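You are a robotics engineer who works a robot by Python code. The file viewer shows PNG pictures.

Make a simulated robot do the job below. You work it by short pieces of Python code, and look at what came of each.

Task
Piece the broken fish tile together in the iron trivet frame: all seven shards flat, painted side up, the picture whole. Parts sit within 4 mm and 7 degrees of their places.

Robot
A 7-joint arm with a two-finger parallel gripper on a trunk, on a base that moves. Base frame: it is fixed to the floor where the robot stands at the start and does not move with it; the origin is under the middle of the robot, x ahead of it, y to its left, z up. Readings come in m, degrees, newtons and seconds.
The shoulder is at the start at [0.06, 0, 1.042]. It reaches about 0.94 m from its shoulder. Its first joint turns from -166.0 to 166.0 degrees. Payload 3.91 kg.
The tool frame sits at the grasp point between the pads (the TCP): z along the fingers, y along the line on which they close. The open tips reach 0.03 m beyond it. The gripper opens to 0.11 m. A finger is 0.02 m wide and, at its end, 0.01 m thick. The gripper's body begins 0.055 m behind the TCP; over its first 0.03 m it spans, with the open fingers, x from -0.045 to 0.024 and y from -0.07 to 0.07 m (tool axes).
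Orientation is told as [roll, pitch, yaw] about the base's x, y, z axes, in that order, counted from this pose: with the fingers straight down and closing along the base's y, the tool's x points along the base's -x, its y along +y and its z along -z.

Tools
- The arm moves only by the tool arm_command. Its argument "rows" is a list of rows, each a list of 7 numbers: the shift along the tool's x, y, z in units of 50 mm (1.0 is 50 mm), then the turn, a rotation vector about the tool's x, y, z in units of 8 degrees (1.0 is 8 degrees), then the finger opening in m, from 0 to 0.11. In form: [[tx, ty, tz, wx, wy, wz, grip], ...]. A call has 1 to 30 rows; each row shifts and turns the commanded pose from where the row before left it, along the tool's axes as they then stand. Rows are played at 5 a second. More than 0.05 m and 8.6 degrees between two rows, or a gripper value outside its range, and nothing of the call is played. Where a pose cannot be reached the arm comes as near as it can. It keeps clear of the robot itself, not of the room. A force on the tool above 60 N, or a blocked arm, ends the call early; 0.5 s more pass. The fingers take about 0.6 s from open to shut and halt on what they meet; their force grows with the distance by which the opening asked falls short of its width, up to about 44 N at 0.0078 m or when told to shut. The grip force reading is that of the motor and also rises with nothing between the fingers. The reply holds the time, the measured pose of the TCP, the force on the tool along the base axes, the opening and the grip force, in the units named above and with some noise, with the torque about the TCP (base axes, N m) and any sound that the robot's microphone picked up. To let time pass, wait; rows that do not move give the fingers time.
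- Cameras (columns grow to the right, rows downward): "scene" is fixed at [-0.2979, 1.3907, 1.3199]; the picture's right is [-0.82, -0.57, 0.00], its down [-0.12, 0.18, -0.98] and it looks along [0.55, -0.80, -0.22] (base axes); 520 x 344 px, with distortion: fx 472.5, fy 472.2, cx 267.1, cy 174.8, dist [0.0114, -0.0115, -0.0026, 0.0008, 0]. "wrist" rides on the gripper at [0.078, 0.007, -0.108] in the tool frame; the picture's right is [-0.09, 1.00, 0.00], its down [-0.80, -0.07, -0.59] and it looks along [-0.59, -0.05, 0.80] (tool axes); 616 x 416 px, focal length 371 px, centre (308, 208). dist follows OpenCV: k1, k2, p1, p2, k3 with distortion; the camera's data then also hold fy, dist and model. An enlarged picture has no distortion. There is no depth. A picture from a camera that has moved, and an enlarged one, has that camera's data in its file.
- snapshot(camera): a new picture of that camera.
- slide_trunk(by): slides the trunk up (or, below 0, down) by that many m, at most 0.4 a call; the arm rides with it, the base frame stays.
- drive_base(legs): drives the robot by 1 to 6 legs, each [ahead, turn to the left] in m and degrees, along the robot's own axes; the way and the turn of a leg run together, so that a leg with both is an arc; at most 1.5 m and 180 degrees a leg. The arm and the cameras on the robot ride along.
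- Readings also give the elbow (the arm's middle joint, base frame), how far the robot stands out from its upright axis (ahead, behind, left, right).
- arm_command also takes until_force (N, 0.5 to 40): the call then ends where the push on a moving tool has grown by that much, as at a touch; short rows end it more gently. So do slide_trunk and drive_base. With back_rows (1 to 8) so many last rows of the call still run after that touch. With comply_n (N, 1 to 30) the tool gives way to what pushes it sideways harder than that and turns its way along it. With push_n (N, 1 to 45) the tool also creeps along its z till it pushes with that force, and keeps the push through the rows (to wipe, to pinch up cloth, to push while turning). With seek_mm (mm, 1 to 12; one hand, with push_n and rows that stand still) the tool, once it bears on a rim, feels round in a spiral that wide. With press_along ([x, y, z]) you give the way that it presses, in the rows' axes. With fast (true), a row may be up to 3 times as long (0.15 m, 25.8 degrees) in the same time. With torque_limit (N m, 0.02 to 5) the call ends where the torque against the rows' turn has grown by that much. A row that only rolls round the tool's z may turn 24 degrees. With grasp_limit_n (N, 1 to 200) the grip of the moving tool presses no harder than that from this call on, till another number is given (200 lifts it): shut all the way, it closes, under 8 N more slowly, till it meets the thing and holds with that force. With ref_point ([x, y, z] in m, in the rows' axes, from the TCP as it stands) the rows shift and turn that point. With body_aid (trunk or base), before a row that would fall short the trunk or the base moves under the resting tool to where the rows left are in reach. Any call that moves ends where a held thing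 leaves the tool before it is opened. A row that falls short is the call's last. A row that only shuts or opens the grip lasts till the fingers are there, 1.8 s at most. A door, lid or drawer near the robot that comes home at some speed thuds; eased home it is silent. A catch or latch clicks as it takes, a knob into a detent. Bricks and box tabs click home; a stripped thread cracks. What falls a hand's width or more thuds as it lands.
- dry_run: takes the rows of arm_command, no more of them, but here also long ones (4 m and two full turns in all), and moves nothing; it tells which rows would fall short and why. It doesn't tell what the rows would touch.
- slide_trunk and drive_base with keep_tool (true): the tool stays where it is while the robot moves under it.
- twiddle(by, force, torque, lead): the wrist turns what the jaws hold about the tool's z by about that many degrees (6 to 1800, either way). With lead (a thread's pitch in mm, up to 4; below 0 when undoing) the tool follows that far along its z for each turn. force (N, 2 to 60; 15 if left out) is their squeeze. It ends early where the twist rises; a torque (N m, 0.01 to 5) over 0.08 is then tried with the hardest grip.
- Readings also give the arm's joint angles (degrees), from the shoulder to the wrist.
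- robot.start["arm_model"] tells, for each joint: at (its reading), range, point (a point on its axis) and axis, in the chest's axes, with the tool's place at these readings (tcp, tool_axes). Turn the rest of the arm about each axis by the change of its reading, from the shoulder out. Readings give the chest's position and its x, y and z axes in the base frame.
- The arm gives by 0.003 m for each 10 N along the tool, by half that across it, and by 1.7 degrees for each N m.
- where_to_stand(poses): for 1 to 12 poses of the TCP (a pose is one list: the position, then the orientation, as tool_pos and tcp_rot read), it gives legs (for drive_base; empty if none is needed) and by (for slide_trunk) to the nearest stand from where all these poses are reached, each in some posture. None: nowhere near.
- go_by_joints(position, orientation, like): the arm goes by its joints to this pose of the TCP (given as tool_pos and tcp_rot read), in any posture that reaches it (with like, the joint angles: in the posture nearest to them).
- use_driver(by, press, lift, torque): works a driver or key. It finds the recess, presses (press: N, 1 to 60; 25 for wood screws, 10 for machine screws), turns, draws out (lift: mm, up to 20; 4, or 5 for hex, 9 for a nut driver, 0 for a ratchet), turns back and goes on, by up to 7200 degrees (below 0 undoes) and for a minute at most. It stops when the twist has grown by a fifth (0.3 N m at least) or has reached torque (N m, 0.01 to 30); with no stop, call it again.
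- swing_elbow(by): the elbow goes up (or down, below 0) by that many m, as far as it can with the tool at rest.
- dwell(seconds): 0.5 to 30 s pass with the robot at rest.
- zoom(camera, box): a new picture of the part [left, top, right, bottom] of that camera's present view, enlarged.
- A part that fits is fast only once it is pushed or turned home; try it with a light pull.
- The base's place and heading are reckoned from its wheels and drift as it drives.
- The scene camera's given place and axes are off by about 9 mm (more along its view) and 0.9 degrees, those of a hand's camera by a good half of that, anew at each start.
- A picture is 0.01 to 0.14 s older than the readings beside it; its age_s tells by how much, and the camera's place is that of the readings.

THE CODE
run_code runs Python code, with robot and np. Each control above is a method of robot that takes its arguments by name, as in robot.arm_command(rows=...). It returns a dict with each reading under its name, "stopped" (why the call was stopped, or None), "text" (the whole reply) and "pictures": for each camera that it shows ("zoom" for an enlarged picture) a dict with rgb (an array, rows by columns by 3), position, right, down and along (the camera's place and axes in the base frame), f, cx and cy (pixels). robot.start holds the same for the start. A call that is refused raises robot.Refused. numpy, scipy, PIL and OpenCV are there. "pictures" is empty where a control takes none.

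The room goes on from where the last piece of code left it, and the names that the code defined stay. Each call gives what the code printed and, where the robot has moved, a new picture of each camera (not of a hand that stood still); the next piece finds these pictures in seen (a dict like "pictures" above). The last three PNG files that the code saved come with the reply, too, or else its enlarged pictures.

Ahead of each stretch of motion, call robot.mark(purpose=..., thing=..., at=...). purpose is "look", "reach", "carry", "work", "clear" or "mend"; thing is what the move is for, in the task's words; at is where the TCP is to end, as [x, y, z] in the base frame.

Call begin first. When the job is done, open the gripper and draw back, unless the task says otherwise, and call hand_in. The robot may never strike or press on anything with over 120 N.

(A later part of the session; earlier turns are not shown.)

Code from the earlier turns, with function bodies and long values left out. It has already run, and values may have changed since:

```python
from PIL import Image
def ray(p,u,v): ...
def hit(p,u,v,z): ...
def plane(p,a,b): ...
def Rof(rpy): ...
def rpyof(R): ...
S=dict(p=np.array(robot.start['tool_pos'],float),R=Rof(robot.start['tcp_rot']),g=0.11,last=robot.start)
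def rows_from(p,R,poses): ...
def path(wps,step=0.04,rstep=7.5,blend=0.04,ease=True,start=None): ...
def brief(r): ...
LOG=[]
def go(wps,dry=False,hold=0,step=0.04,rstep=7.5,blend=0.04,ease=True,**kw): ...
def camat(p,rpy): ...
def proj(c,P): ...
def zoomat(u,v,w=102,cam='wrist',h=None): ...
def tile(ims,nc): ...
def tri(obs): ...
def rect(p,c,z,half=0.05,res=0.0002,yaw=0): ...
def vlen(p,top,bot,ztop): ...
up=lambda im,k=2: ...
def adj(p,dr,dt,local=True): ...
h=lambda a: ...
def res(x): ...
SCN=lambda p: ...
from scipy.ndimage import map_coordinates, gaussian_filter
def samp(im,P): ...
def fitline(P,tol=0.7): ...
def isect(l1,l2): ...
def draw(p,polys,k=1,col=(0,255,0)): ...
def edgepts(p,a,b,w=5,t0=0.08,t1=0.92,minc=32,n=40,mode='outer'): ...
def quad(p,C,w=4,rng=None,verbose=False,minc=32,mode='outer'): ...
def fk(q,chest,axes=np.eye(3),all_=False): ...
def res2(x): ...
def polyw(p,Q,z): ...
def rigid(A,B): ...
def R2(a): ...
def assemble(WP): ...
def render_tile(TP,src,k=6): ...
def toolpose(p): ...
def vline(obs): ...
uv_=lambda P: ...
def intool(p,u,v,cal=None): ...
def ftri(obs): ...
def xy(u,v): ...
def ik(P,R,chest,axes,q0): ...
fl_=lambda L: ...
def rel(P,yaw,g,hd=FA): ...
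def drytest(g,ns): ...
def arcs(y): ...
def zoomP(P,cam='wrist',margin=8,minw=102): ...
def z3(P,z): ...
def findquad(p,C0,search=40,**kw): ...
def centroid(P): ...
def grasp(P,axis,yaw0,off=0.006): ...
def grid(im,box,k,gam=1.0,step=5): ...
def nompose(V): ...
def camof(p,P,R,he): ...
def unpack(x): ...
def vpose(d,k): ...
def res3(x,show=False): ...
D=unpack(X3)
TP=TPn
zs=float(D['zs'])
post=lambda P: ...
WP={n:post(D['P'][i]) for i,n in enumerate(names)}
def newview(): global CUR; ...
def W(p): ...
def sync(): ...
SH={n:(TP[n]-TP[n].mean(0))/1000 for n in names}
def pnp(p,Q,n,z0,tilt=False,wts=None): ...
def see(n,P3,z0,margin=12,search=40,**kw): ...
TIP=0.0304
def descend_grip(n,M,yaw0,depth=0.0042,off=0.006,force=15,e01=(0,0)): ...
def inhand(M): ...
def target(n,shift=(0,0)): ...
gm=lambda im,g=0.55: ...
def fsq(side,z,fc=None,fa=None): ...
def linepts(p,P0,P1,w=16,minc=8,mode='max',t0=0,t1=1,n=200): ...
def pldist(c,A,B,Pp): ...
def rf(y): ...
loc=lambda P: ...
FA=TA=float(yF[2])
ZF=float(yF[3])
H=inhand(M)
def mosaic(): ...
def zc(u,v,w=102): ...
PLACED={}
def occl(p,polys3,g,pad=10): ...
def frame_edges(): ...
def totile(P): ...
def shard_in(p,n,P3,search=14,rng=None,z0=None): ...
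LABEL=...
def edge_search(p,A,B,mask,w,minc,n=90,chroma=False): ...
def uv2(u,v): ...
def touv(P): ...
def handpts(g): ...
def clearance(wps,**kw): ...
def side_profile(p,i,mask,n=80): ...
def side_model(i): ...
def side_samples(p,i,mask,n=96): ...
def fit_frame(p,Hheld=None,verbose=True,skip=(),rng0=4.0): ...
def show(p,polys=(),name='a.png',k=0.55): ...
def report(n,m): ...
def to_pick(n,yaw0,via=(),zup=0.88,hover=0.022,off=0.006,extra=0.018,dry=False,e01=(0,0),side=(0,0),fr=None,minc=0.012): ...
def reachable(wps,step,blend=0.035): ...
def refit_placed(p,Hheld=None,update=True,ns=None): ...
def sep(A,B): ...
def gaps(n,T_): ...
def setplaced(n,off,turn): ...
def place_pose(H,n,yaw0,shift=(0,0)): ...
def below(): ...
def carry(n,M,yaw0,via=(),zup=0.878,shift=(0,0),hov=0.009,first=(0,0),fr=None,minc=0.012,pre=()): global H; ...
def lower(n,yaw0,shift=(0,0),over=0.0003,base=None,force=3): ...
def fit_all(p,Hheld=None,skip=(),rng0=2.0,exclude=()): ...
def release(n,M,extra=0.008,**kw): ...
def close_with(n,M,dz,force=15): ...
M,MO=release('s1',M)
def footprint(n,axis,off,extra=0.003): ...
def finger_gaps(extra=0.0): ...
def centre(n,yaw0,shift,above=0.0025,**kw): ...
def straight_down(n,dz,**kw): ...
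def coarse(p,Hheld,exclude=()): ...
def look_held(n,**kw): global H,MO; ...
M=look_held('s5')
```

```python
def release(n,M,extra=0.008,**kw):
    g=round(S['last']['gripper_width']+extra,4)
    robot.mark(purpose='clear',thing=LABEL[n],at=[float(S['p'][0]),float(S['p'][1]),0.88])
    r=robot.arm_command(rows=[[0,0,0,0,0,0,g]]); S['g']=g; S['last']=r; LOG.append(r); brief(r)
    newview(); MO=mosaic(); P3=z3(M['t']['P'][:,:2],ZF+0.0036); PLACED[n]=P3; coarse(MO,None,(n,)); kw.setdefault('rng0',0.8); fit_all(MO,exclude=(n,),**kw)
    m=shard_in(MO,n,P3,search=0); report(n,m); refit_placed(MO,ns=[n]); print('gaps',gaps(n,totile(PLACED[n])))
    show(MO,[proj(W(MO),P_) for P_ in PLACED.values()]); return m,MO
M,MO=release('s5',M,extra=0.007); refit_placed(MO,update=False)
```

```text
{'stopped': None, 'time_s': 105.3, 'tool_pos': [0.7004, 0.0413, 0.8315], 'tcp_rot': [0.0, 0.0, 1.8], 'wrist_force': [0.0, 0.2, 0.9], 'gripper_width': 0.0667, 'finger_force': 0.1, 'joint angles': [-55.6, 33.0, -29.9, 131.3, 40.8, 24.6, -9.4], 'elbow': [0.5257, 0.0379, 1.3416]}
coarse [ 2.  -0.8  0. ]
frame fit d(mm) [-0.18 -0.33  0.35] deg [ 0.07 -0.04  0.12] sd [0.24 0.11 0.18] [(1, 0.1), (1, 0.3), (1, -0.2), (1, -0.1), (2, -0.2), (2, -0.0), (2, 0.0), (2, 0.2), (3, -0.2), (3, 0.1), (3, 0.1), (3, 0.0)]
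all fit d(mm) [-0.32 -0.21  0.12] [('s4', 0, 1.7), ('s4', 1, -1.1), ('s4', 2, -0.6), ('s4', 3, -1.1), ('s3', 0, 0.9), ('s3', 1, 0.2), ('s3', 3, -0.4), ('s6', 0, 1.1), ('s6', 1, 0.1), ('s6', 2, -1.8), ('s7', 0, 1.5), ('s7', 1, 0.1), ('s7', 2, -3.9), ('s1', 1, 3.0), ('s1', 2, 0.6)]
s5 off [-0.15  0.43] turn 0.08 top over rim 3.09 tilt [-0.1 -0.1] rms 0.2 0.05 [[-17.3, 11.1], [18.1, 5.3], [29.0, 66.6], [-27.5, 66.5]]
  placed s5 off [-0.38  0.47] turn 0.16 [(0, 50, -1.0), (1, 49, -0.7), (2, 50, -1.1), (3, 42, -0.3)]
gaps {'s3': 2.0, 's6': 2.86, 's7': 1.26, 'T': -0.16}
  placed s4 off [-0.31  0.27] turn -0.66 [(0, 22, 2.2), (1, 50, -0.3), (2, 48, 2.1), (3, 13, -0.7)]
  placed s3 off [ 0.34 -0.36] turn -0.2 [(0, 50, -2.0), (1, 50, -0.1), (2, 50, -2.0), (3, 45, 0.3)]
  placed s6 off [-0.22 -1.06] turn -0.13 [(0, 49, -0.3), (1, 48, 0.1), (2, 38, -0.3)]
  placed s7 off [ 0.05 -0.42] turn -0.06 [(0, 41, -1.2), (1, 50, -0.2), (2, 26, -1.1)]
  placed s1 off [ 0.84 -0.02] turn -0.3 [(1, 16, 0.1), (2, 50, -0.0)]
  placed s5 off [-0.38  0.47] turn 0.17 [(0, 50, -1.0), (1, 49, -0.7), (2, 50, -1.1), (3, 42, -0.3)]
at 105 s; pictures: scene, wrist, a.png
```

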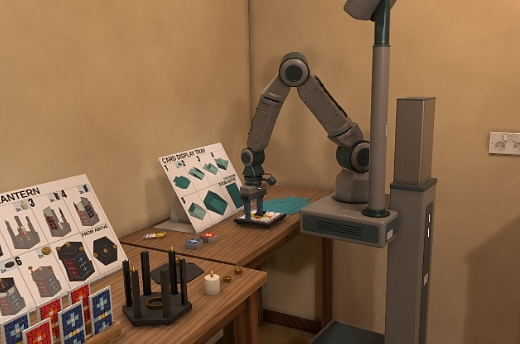

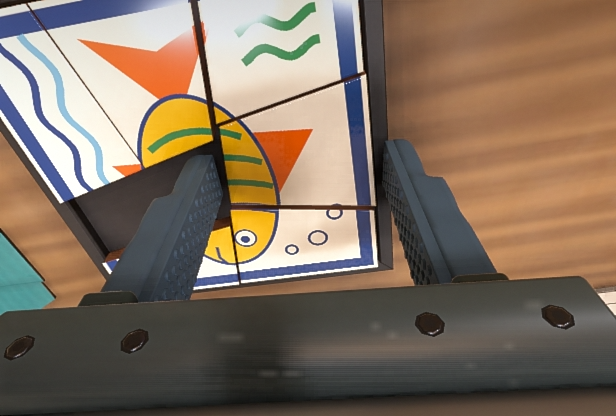

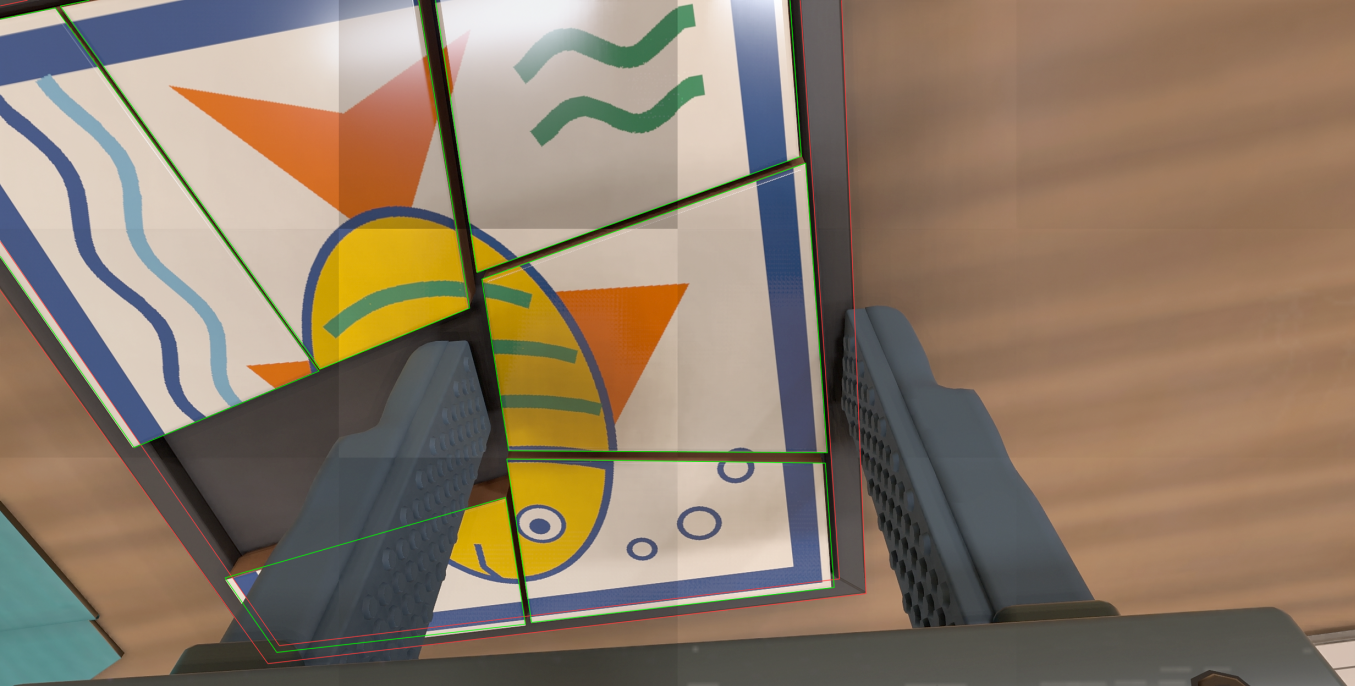

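```python
setplaced('s5',(-0.4,0.35),0.12)
sync(); m,yaw,w=grasp(WP['s2'],'X',51,0.008); print(touv(m),yaw,w); g=round(w+0.018,4); p0=S['p']
wps2=[([p0[0],p0[1],0.876],[0,0,S['e'][2]],S['g']),([*uv2(0.745,0.20),0.878],[0,0,30],g),([*uv2(0.90,0.285),0.872],[0,0,yaw],g),([*uv2(touv(m)[0]-0.006,touv(m)[1]+0.02),0.845],[0,0,yaw],g)]
print(clearance(wps2),clearance(wps2+[([*m,0.83],[0,0,yaw],g),([*m,0.816],[0,0,yaw],g)]),reachable(wps2+[([*m,0.816],[0,0,yaw],g)],0.04))
print(np.linalg.norm(m-np.array([0.381,-0.147])),np.linalg.norm(uv2(0.90,0.285)-np.array([0.381,-0.147])))
a=zoomat(160,232,86,'scene'); Image.fromarray(up(draw(a,[proj(adj(a,D['sc'][:3],D['sc'][3:]),z3(D['P'][1],zs))]))).save('a.png')
```

```text
[0.94555084 0.23711279] 50.49860923777654 0.03384987533393485
{'card': 0.048, 'wall': 0.067} {'card': 0.02, 'wall': 0.061} True
0.725468003850674 0.7201876690801913
at 105 s; pictures: scene, wrist, a.png
```

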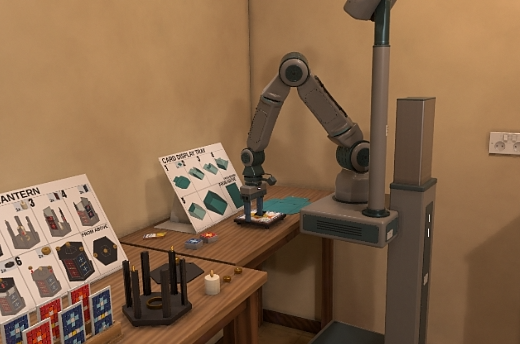

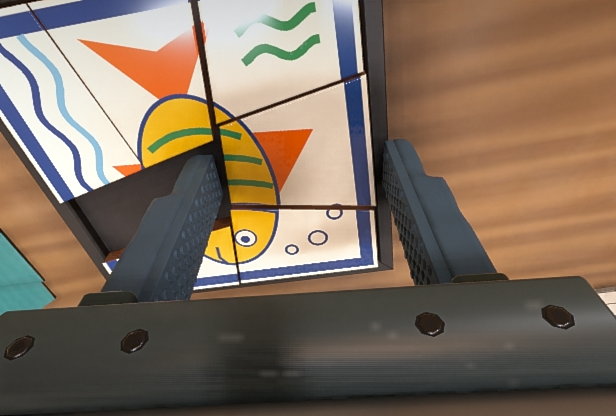

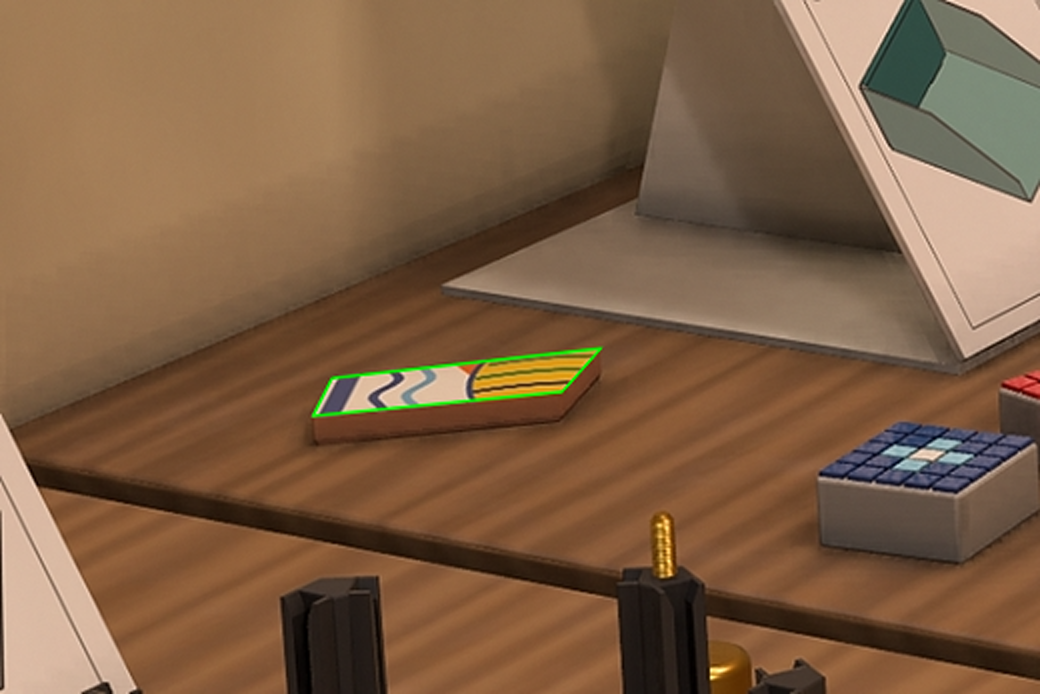

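```python
wps2=[([p0[0],p0[1],0.876],[0,0,S['e'][2]],S['g']),([*uv2(0.745,0.20),0.878],[0,0,30],g),([*uv2(0.895,0.268),0.872],[0,0,yaw],g),([*uv2(touv(m)[0]-0.005,touv(m)[1]+0.006),0.842],[0,0,yaw],g)]
print(clearance(wps2))
if min(clearance(wps2).values())>0.018 and reachable(wps2,0.04):
    robot.mark(purpose='reach',thing=LABEL['s2'],at=[float(m[0]),float(m[1]),0.816])
    r=go(wps2,step=0.036,blend=0.035); newview(); sync()
    M=see('s2',z3(WP['s2'],0.789),0.789); Image.fromarray(draw(M['p'],[M['Q']])).save('a.png')
    Image.fromarray(up(zoomat(175,190,150,'scene')['rgb'])).save('b.png')
```

```text
{'card': 0.039, 'wall': 0.066}
{'stopped': None, 'time_s': 109.0, 'tool_pos': [0.9055, 0.3524, 0.8423], 'tcp_rot': [0.2, -0.2, 50.5], 'wrist_force': [0.1, 0.0, 0.1], 'gripper_width': 0.0517, 'finger_force': 0.0, 'joint angles': [-48.4, 75.5, -22.3, 31.5, 22.7, 75.1, -13.3], 'elbow': [0.6413, 0.1274, 1.1023]}
s2 c [0.909  0.3423 0.7915] a 128.77 rms 0.8 | tilt [ 1.4 -0.2] z 0.7905 rms 0.33 | tips above top 21.36
at 109 s; pictures: scene, wrist, a.png, b.png
```

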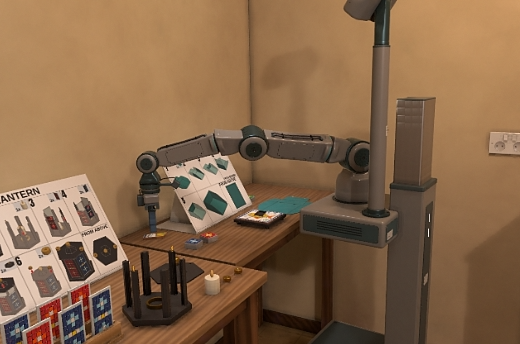

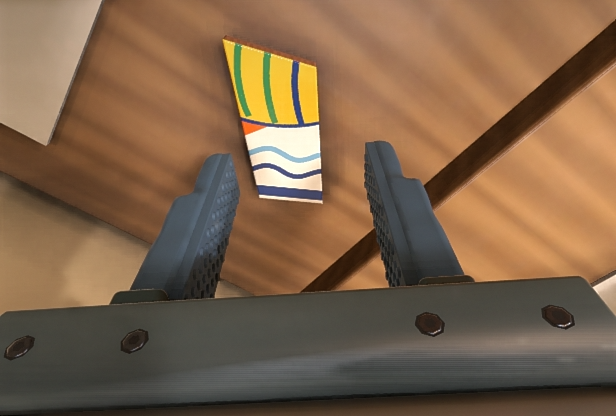

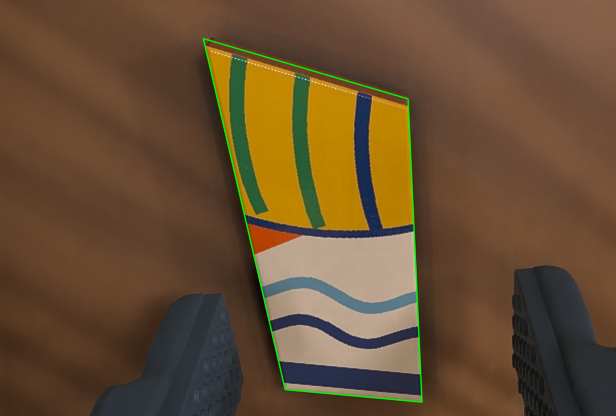

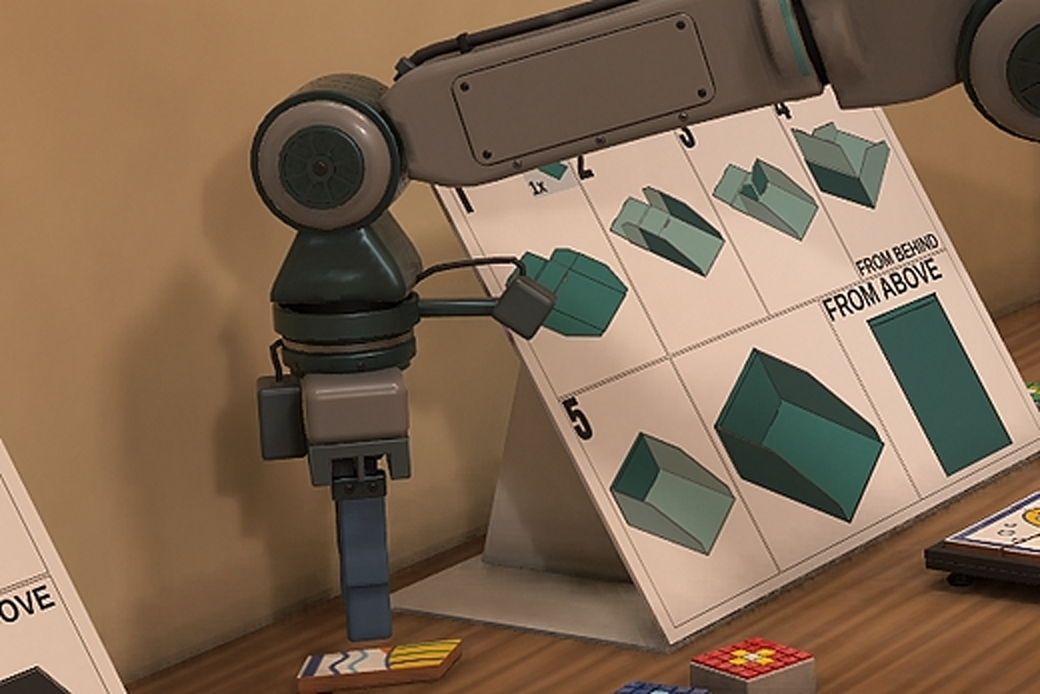

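```python
p=M['p']; Q=M['Q'].copy(); Q[2]+=[0,7]; Q[3]+=[1.5,7]; Q=quad(p,Q,w=2.5,verbose=True,mode='max',minc=25)
Q=quad(p,Q,w=1.5,verbose=True,minc=45)
M=pnp(p,Q,'s2',0.789); M['p']=p; M['Q']=Q; M['t']=pnp(p,Q,'s2',0.789,True)
print(M['c'],np.degrees(M['a']),M['rms'],M['t']['tilt'],M['t']['rms'],M['t']['c'],'tips above',CUR['nom'][0][2]-TIP-M['c'][2])
Pw=np.array([hit(W(p),*uv,M['c'][2])[:2] for uv in Q]); a,t=rigid(Pw,TP['s2']/1000); print(((Pw@R2(a).T+t)*1000-TP['s2']).round(2))
Image.fromarray(draw(p,[Q],2)).save('a.png')
print('plate corner',touv(hit(W(CUR['full']),47,144,M['c'][2]-0.006)),touv(hit(W(CUR['full']),103,1,M['c'][2]-0.006)))
```

```text
[40, 40, 32, 40]
[40, 37, 33, 37]
[0.91015008 0.34336054 0.78953592] 128.71261008700625 0.4853470818544363 [0.43038195 1.0575274 ] 0.17434905696859504 [0.9100639  0.34329051 0.78983358] tips above 0.022878933675163582
[[ 0.01  0.19]
 [ 0.09 -0.09]
 [-0.02 -0.17]
 [-0.08  0.07]]
plate corner [1.01827171 0.15138006] [0.94246904 0.14950854]
at 109 s; pictures: a.png
```

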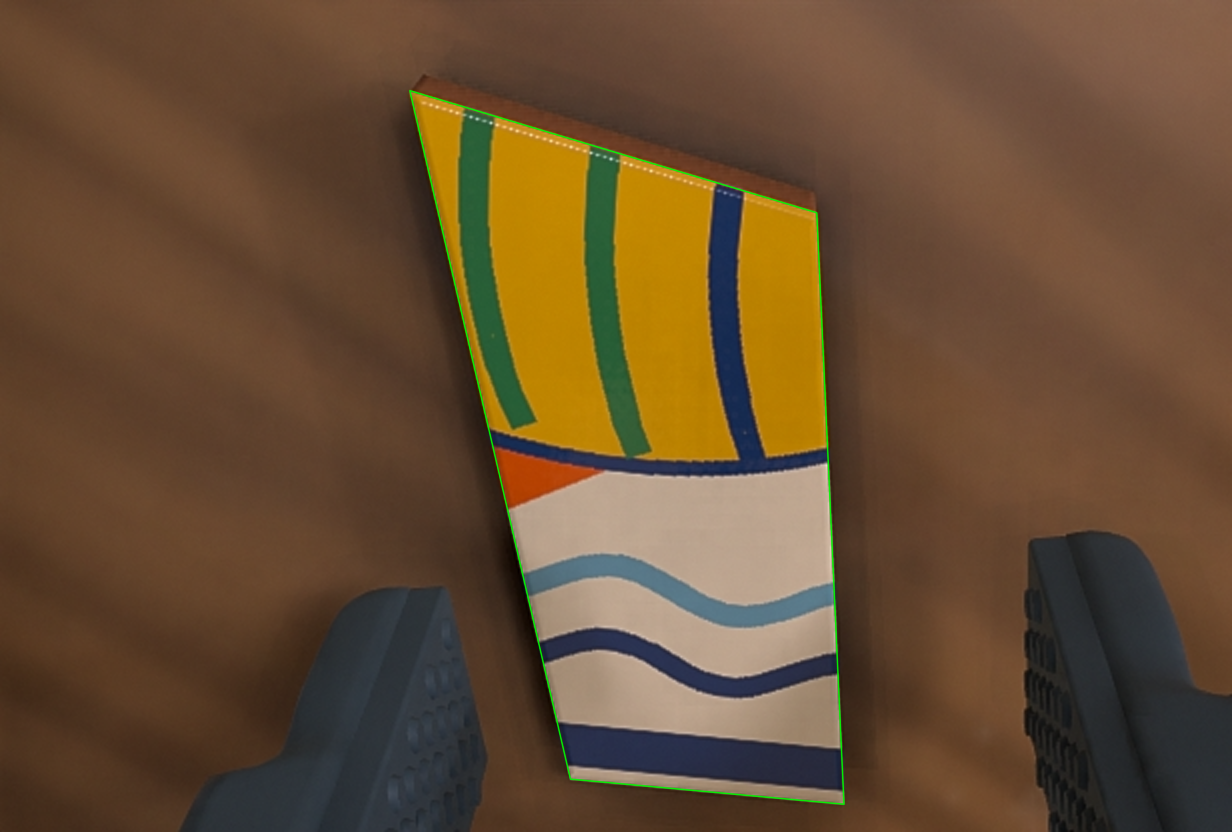

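```python
Pw=np.array([hit(W(p),*uv,0.7893)[:2] for uv in Q]); a,t=rigid(Pw,TP['s2']/1000); TP['s2']=(Pw@R2(a).T+t)*1000; SH['s2']=(TP['s2']-TP['s2'].mean(0))/1000
M=pnp(p,Q,'s2',0.789); M['t']=pnp(p,Q,'s2',0.789,True)
m,yaw,w=grasp(M['P'][:,:2],'X',51,0.005); zg=M['c'][2]+TIP-0.0034
wps=[([*m,zg+0.012],[0,0,yaw],S['g']),([*m,zg],[0,0,yaw],S['g'])]; print(clearance(wps,blend=0.005))
r=go(wps,step=0.01,blend=0.005,until_force=4)
newview(); M2=see('s2',M['P'],M['c'][2],search=20,mode='max',minc=45); P,R=CUR['nom']
print('xy err',(grasp(M2['P'][:,:2],'X',51,0.005)[0]-P[:2])*1000,'depth',(M2['c'][2]+TIP-P[2])*1000); Image.fromarray(draw(M2['p'],[M2['Q']],2)).save('a.png')
```

```text
{'card': 0.021, 'wall': 0.061}
{'stopped': None, 'time_s': 110.7, 'tool_pos': [0.9113, 0.3481, 0.8174], 'tcp_rot': [0.2, -0.3, 50.5], 'wrist_force': [0.4, 0.7, -0.6], 'gripper_width': 0.0517, 'finger_force': 0.1, 'joint angles': [-47.4, 78.3, -21.9, 29.6, 22.7, 73.9, -13.5], 'elbow': [0.6449, 0.1272, 1.0822]}
s2 c [0.9096 0.3427 0.7872] a 128.77 rms 1.59 | tilt [-1.3  1.4] z 0.7888 rms 0.72 | tips above top 0.18
xy err [ 0.45906258 -0.78066603] depth 0.22152230345140467
at 111 s; pictures: scene, wrist, a.png
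```

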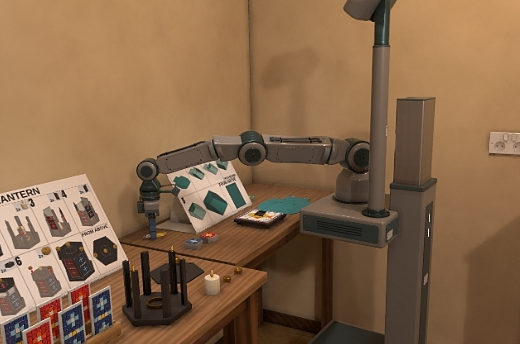

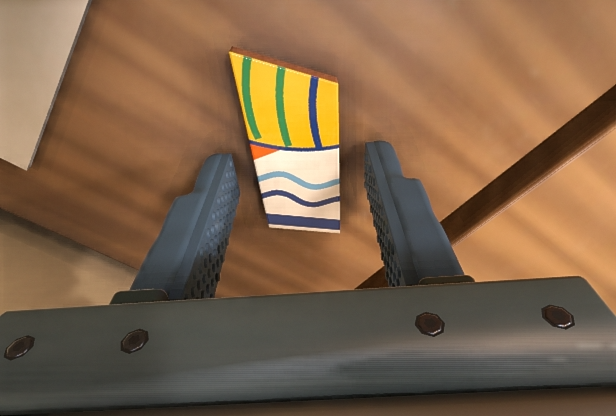

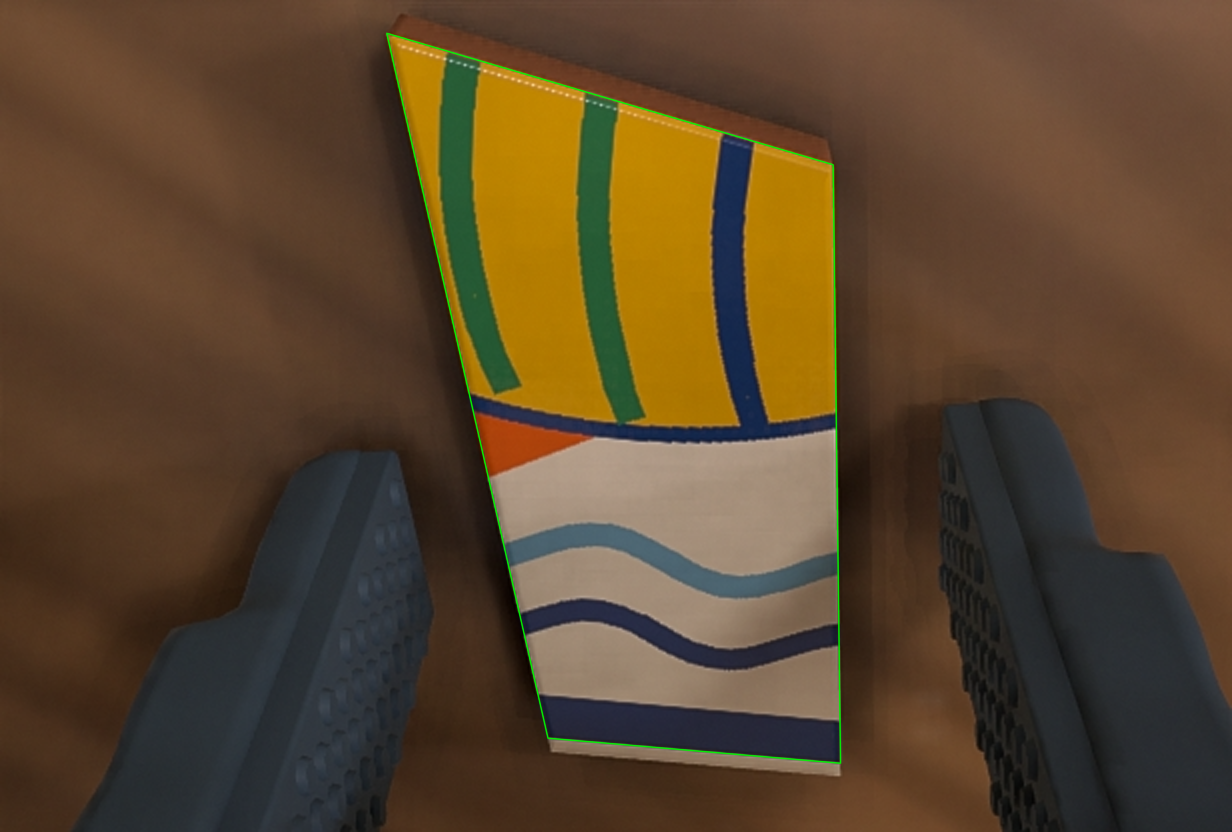

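```python
p=M2['p']; Q=M2['Q'].copy(); Q[0]+=[1.3,6.5]; Q[1]+=[0,6.5]; Q=quad(p,Q,w=1.5,verbose=True,minc=45)
M2=pnp(p,Q,'s2',0.789); M2['t']=pnp(p,Q,'s2',0.789,True); M2['p']=p; M2['Q']=Q
print(M2['c'],M2['rms'],M2['t']['tilt'],'xy err',(grasp(M2['P'][:,:2],'X',51,0.005)[0]-P[:2])*1000,'depth',(M2['c'][2]+TIP-P[2])*1000)
Image.fromarray(draw(p,[Q],2)).save('a.png')
```

```text
[40, 35, 38, 37]
[0.90912226 0.34245354 0.78972091] 0.08648949656892839 [-0.06028362 -0.16086861] xy err [-0.03638722 -1.03854051] depth 2.7421417744276644
at 111 s; pictures: a.png
```

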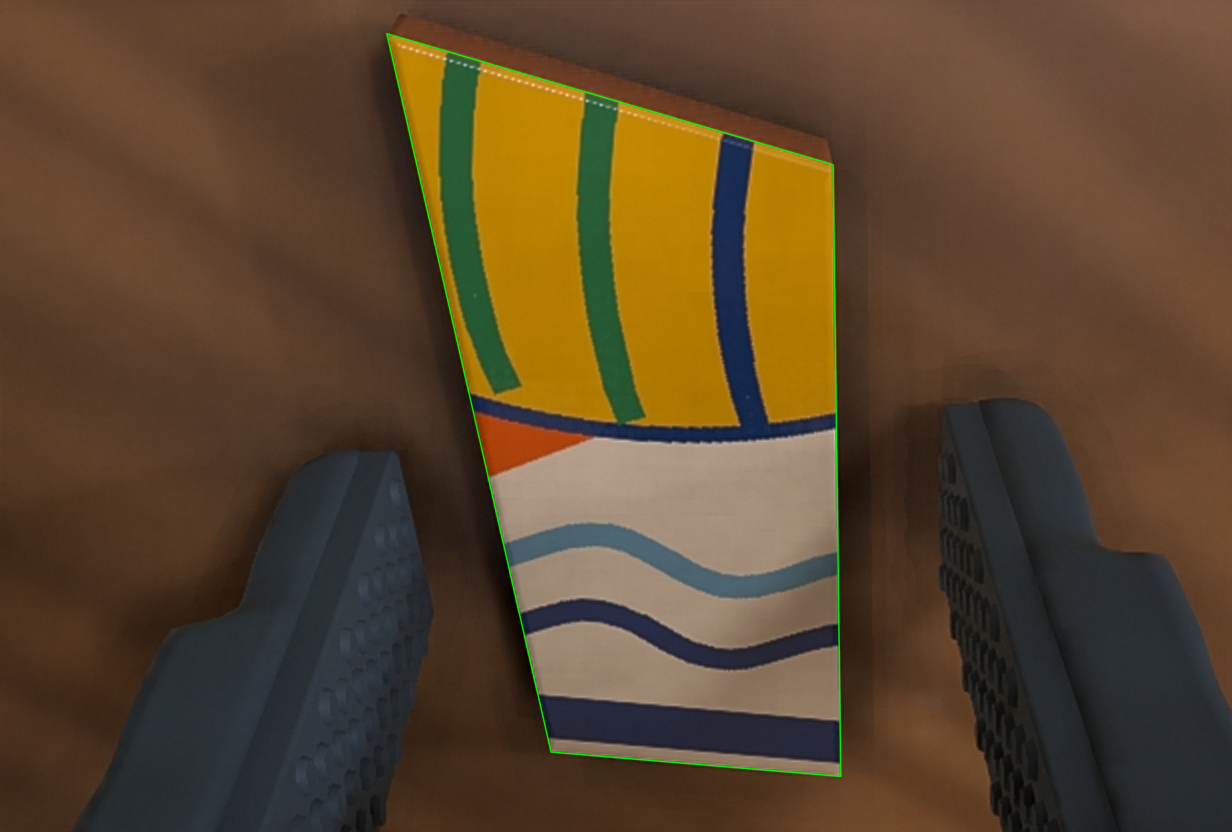

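```python
def see_near(n,P3,z0):
    p=zoomP(P3,margin=12); Q=quad(p,proj(W(p),P3),w=4,minc=45); m=pnp(p,Q,n,z0); m['t']=pnp(p,Q,n,z0,True); m['p']=p; m['Q']=Q
    print(n,m['c'].round(4),'rms',round(m['rms'],2),round(m['t']['rms'],2),'tilt',m['t']['tilt'].round(1),'depth',round((m['c'][2]+TIP-CUR['nom'][0][2])*1000,2)); Image.fromarray(draw(p,[Q],2)).save('a.png'); return m
Hpre=inhand(M2); sync(); t=S['R'].T@np.array([0,0,-0.0003])/0.05
r=robot.arm_command(rows=[[*map(float,t),0,0,0,0.0],[0,0,0,0,0,0,0.0]],grasp_limit_n=15); S['g']=0.0; S['last']=r; LOG.append(r); brief(r)
newview(); P,R=CUR['nom']; Hq=Hpre.copy(); Hq[:,1]-=(R.T@np.r_[grasp(M2['P'][:,:2],'X',51,0.005)[0]-S['p'][:2],0])[1]; Hq[:,2]-=0.0006
M=see_near('s2',P+Hq@R.T,0.789)
```

```text
{'stopped': None, 'time_s': 112.8, 'tool_pos': [0.9117, 0.3482, 0.8171], 'tcp_rot': [0.2, -0.1, 50.5], 'wrist_force': [0.0, 0.1, 0.7], 'gripper_width': 0.0326, 'finger_force': 12.3, 'joint angles': [-47.2, 78.9, -21.9, 28.4, 22.6, 74.7, -13.3], 'elbow': [0.6444, 0.1258, 1.0796]}
s2 [0.909  0.3438 0.7894] rms 0.19 0.16 tilt [-0.1 -0.2] depth 2.97
at 113 s; pictures: scene, wrist, a.png
```

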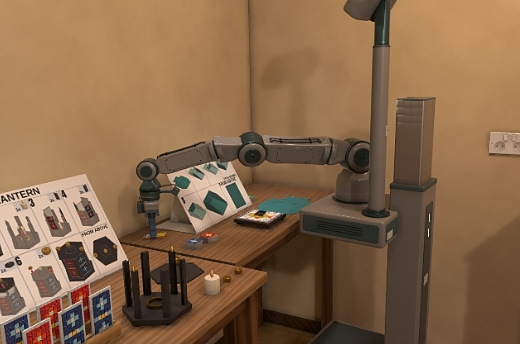

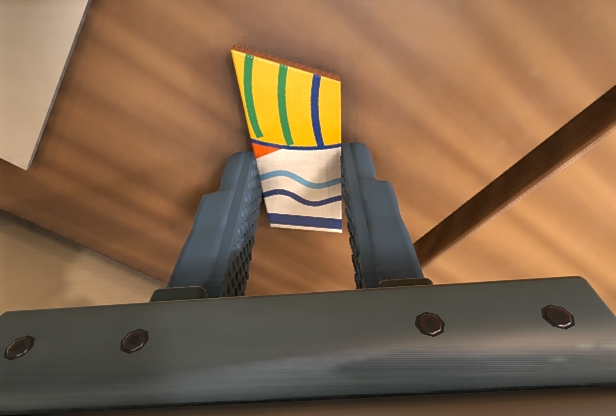

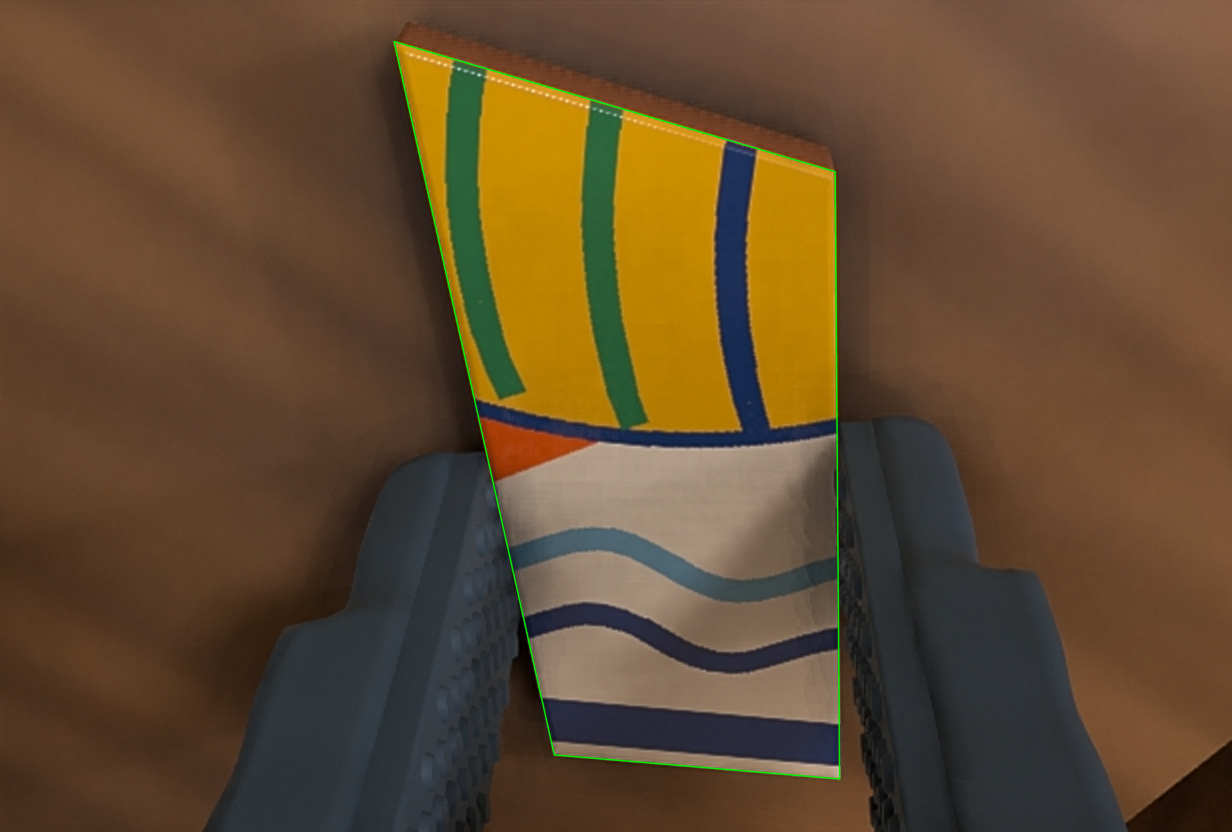

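```python
best=max(((min(v+(0.3 if k=='B' else 0) for k,v in gaps('s2',TP['s2']+[dx,dy]).items()),dx,dy) for dx in np.arange(-1,1.01,0.1) for dy in np.arange(-0.5,1.5,0.1)))
SH2=(round(best[1],2),round(best[2],2)); print(SH2,gaps('s2',TP['s2']+SH2))
sync(); u0,v0=touv(S['p'])
M=carry('s2',M,-71,via=[uv2(0.745,0.195)],first=uv2(0.895,0.262)-S['p'][:2],pre=[([*uv2(u0-0.004,v0+0.004),0.85],[0,0,S['e'][2]],0)],zup=0.875,hov=0.011,shift=SH2,fr=[0,0.3,1],minc=0.015)
refit_placed(MO,H,update=False); print('gaps',gaps('s2',totile(M['t']['P'])))
```

```text
(np.float64(-0.4), np.float64(0.5)) {'s4': 1.41, 's3': 1.19, 's6': 1.83, 's1': 1.95, 's5': 1.61, 'B': 0.88}
to [ 0.71991541 -0.03196091] -71.8 0.8477 {'card': 0.024, 'wall': 0.061}
{'stopped': None, 'time_s': 117.4, 'tool_pos': [0.7192, -0.0327, 0.8484], 'tcp_rot': [-0.1, -0.3, -71.8], 'wrist_force': [0.1, 0.6, -0.4], 'gripper_width': 0.0326, 'finger_force': 12.2, 'joint angles': [-60.8, 36.8, -49.7, 133.5, 54.9, 33.4, 39.9], 'elbow': [0.5258, 0.0563, 1.3354]}
coarse [ 1.2 -0.8 -1. ]
frame fit d(mm) [ 0.09 -0.01  0.37] deg [-0.    0.    0.14] sd [0.19 0.21 0.09] [(0, -0.0), (0, 0.0), (0, 0.0), (0, 0.0), (2, 0.0), (2, 0.0), (2, -0.0), (2, -0.0), (3, 0.0), (3, -0.0)]
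all fit d(mm) [0.07 0.08 0.38] [('s4', 0, 1.8), ('s4', 2, 3.8), ('s4', 3, 1.8), ('s3', 0, 0.8), ('s3', 1, -1.6), ('s3', 3, -0.1), ('s6', 0, 2.1), ('s6', 2, -3.5), ('s6', 3, 0.5), ('s7', 0, 2.9), ('s1', 1, 1.8), ('s1', 2, 1.0), ('s1', 3, -1.7), ('s5', 0, -2.1)]
s2 off [ 0.09 -0.83] turn 0.19 top over rim 19.17 tilt [-0.5  0.3] rms 0.73 0.25 [[6.9, -67.0], [39.5, -66.8], [27.0, 0.7], [-10.7, 6.9]]
slip mm 0.1 tips over rim 16.25 rpy [ -0.14  -0.37 -71.66]
  placed s4 off [-0.47  0.15] turn 0.57 [(0, 24, 2.3), (2, 44, 1.8), (3, 50, -0.3)]
  placed s3 off [ 0.17 -0.07] turn -0.21 [(0, 50, -0.1), (1, 18, -0.7), (3, 10, -1.1)]
  placed s6 off [-0.32 -1.19] turn -0.09 [(0, 48, -0.2), (2, 33, -0.2), (3, 47, -0.1)]
  placed s7 off [-0.07 -0.43] turn 0.02 [(0, 24, 0.0)]
  placed s1 off [0.51 0.08] turn -0.19 [(1, 39, 0.1), (2, 40, 0.0), (3, 23, 0.1)]
  placed s5 off [-0.37  0.53] turn 0.13 [(0, 48, -0.0)]
gaps {'s4': 1.67, 's3': 2.4, 's6': 1.85, 's1': 1.58, 's5': 2.94, 'B': -0.48}
at 117 s; pictures: scene, wrist, a.png
```

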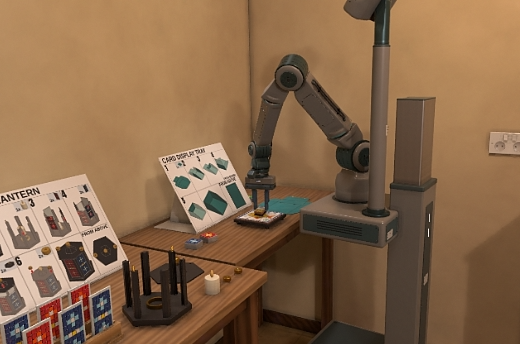

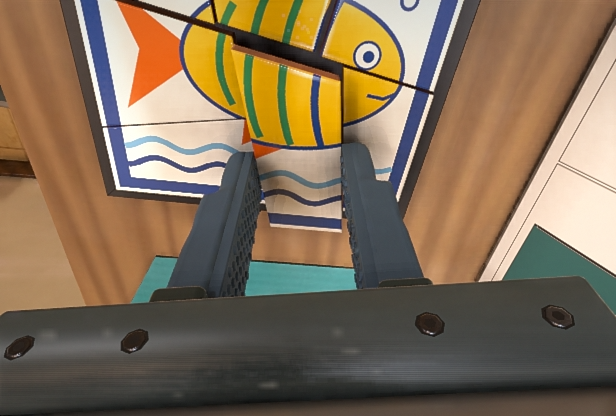

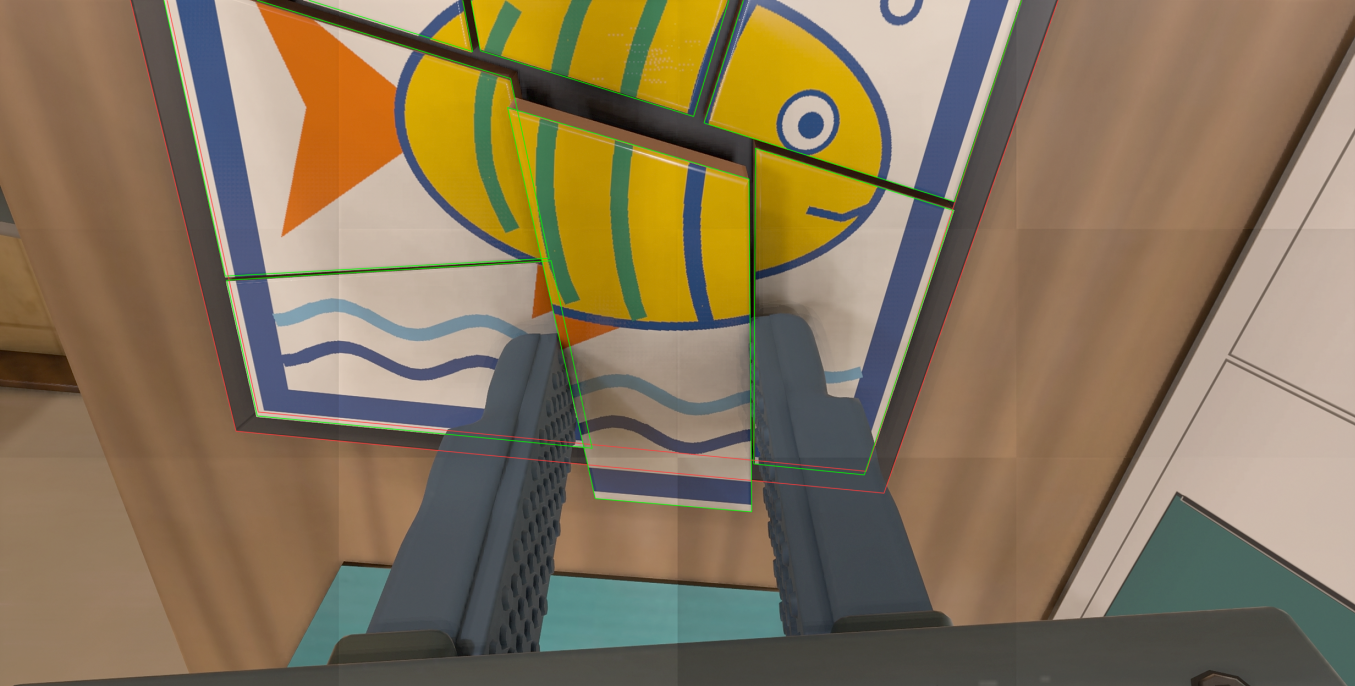

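```python
M=centre('s2',-72,(-0.15,0.35),above=0.002)
```

```text
move [-0.39  0.95 -5.6 ] -0.19
{'stopped': None, 'time_s': 118.4, 'tool_pos': [0.7204, -0.0328, 0.8433], 'tcp_rot': [0.3, 0.2, -72.1], 'wrist_force': [0.5, -0.5, -0.5], 'gripper_width': 0.0326, 'finger_force': 11.7, 'joint angles': [-59.4, 36.9, -48.3, 133.8, 56.6, 32.7, 38.4], 'elbow': [0.5295, 0.0568, 1.3301]}
coarse [-0.2 -0.6  0. ]
frame fit d(mm) [ 0.06 -0.08 -0.24] deg [ 0.02 -0.01  0.12] sd [0.18 0.19 0.09] [(0, 0.1), (0, 0.0), (0, -0.0), (0, -0.1), (2, -0.0), (2, -0.0), (2, -0.0), (2, 0.0), (3, -0.1), (3, 0.1)]
all fit d(mm) [ 0.05 -0.02 -0.24] [('s4', 0, 1.8), ('s4', 2, 3.8), ('s4', 3, 1.8), ('s3', 0, 0.7), ('s3', 1, -1.9), ('s3', 3, 0.3), ('s6', 0, 2.1), ('s6', 2, -3.6), ('s6', 3, 0.5), ('s7', 0, 3.0), ('s1', 1, 1.8), ('s1', 2, 1.0), ('s1', 3, -1.4), ('s5', 0, -2.2)]
s2 off [ 0.13 -0.43] turn -0.18 top over rim 14.55 tilt [0.2 0.1] rms 0.33 0.21 [[6.8, -66.5], [39.3, -66.6], [27.3, 1.1], [-10.4, 7.5]]
slip mm 0.0 tips over rim 11.58 rpy [  0.24   0.18 -72.02]
gaps {'s4': 1.61, 's3': 2.03, 's6': 2.19, 's1': 1.71, 's5': 2.34, 'B': -0.09} fingers [{'s4': -11.6, 's6': 7.5}, {'s1': -11.5}]
at 118 s; pictures: scene, wrist, a.png
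```

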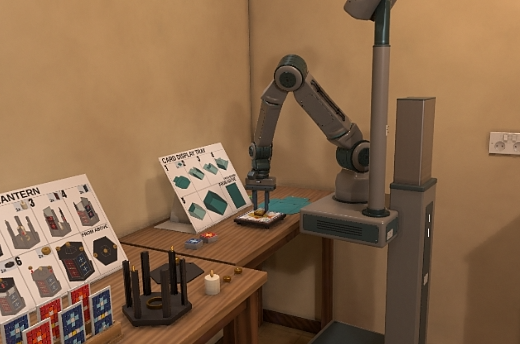

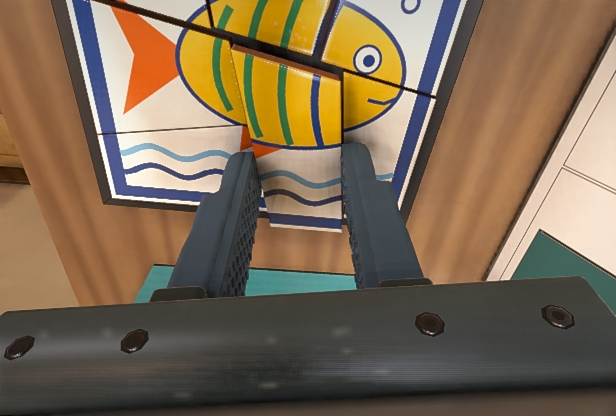

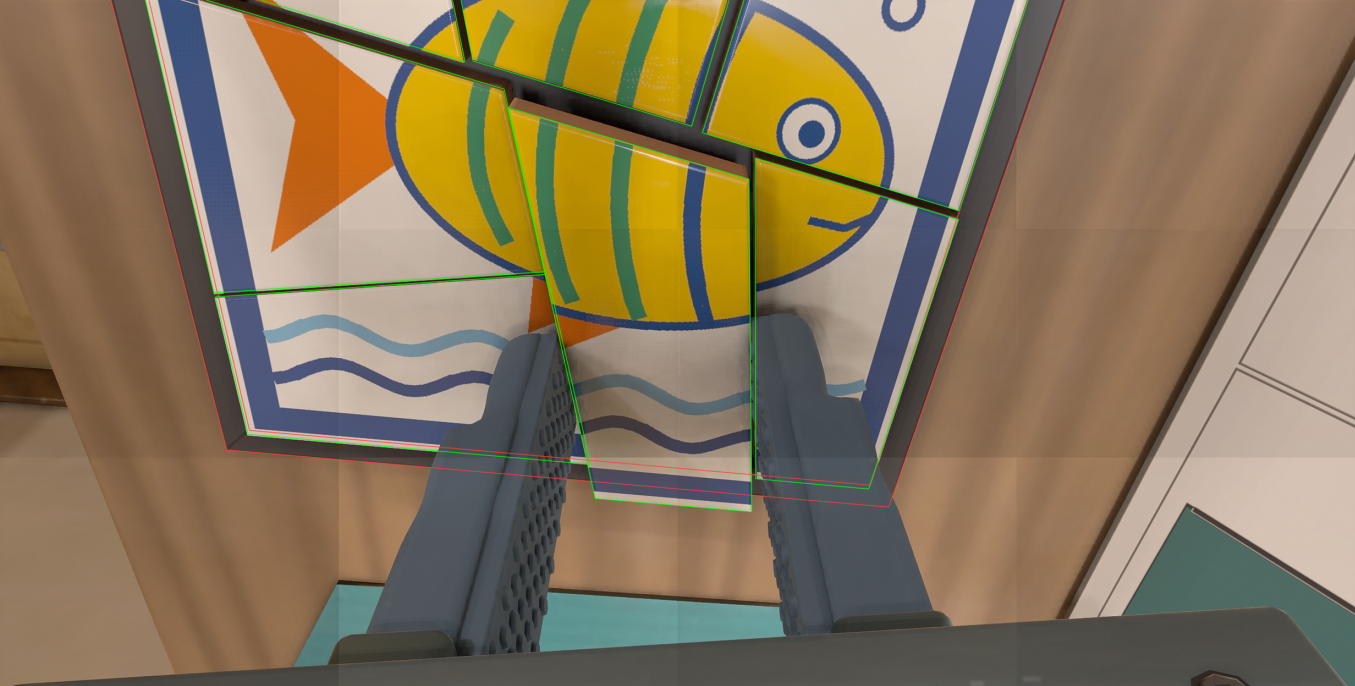

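```python
d=R2(TA)@np.array([-0.0001,0.0007]); p1=S['p']+np.r_[d,-0.002]; p2=S['p']+np.r_[d,-0.0076]
r=go([(p1,S['e'],0),(p2,S['e'],0)],step=0.003,blend=0.0008,until_force=3); M=look_held('s2'); print('gaps',gaps('s2',totile(M['t']['P'])))
```

```text
{'stopped': None, 'time_s': 119.7, 'tool_pos': [0.7194, -0.0314, 0.8372], 'tcp_rot': [0.3, 0.2, -72.0], 'wrist_force': [-0.1, -0.2, 0.0], 'gripper_width': 0.0326, 'finger_force': 12.0, 'joint angles': [-58.1, 37.6, -46.7, 133.8, 58.2, 31.8, 37.0], 'elbow': [0.5356, 0.0554, 1.3254]}
coarse [ 0.4 -1.8 -1. ]
frame fit d(mm) [0.01 0.08 0.58] deg [ 0.03 -0.01  0.06] sd [0.16 0.18 0.08] [(0, 0.1), (0, 0.0), (0, -0.0), (0, -0.1), (2, -0.0), (2, 0.0), (2, 0.0), (2, 0.0), (3, -0.1), (3, 0.1)]
all fit d(mm) [-0.03  0.18  0.59] [('s4', 0, 1.5), ('s4', 2, -1.1), ('s4', 3, 2.3), ('s3', 0, 0.3), ('s3', 1, -1.7), ('s3', 3, -0.2), ('s6', 0, 1.5), ('s6', 1, -1.1), ('s6', 2, -2.6), ('s6', 3, 0.5), ('s7', 0, 2.0), ('s1', 1, 2.1), ('s1', 2, 1.5), ('s1', 3, -1.8), ('s5', 0, -3.1)]
s2 off [-0.19 -0.51] turn -0.15 top over rim 7.22 tilt [0.2 0. ] rms 0.36 0.25 [[6.5, -66.6], [39.0, -66.7], [26.9, 1.0], [-10.8, 7.4]]
slip mm 0.1 tips over rim 4.16 rpy [  0.21   0.14 -72.  ]
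gaps {'s4': 1.3, 's3': 2.16, 's6': 1.86, 's1': 2.02, 's5': 2.48, 'B': -0.16}
at 120 s; pictures: scene, wrist, a.png
```

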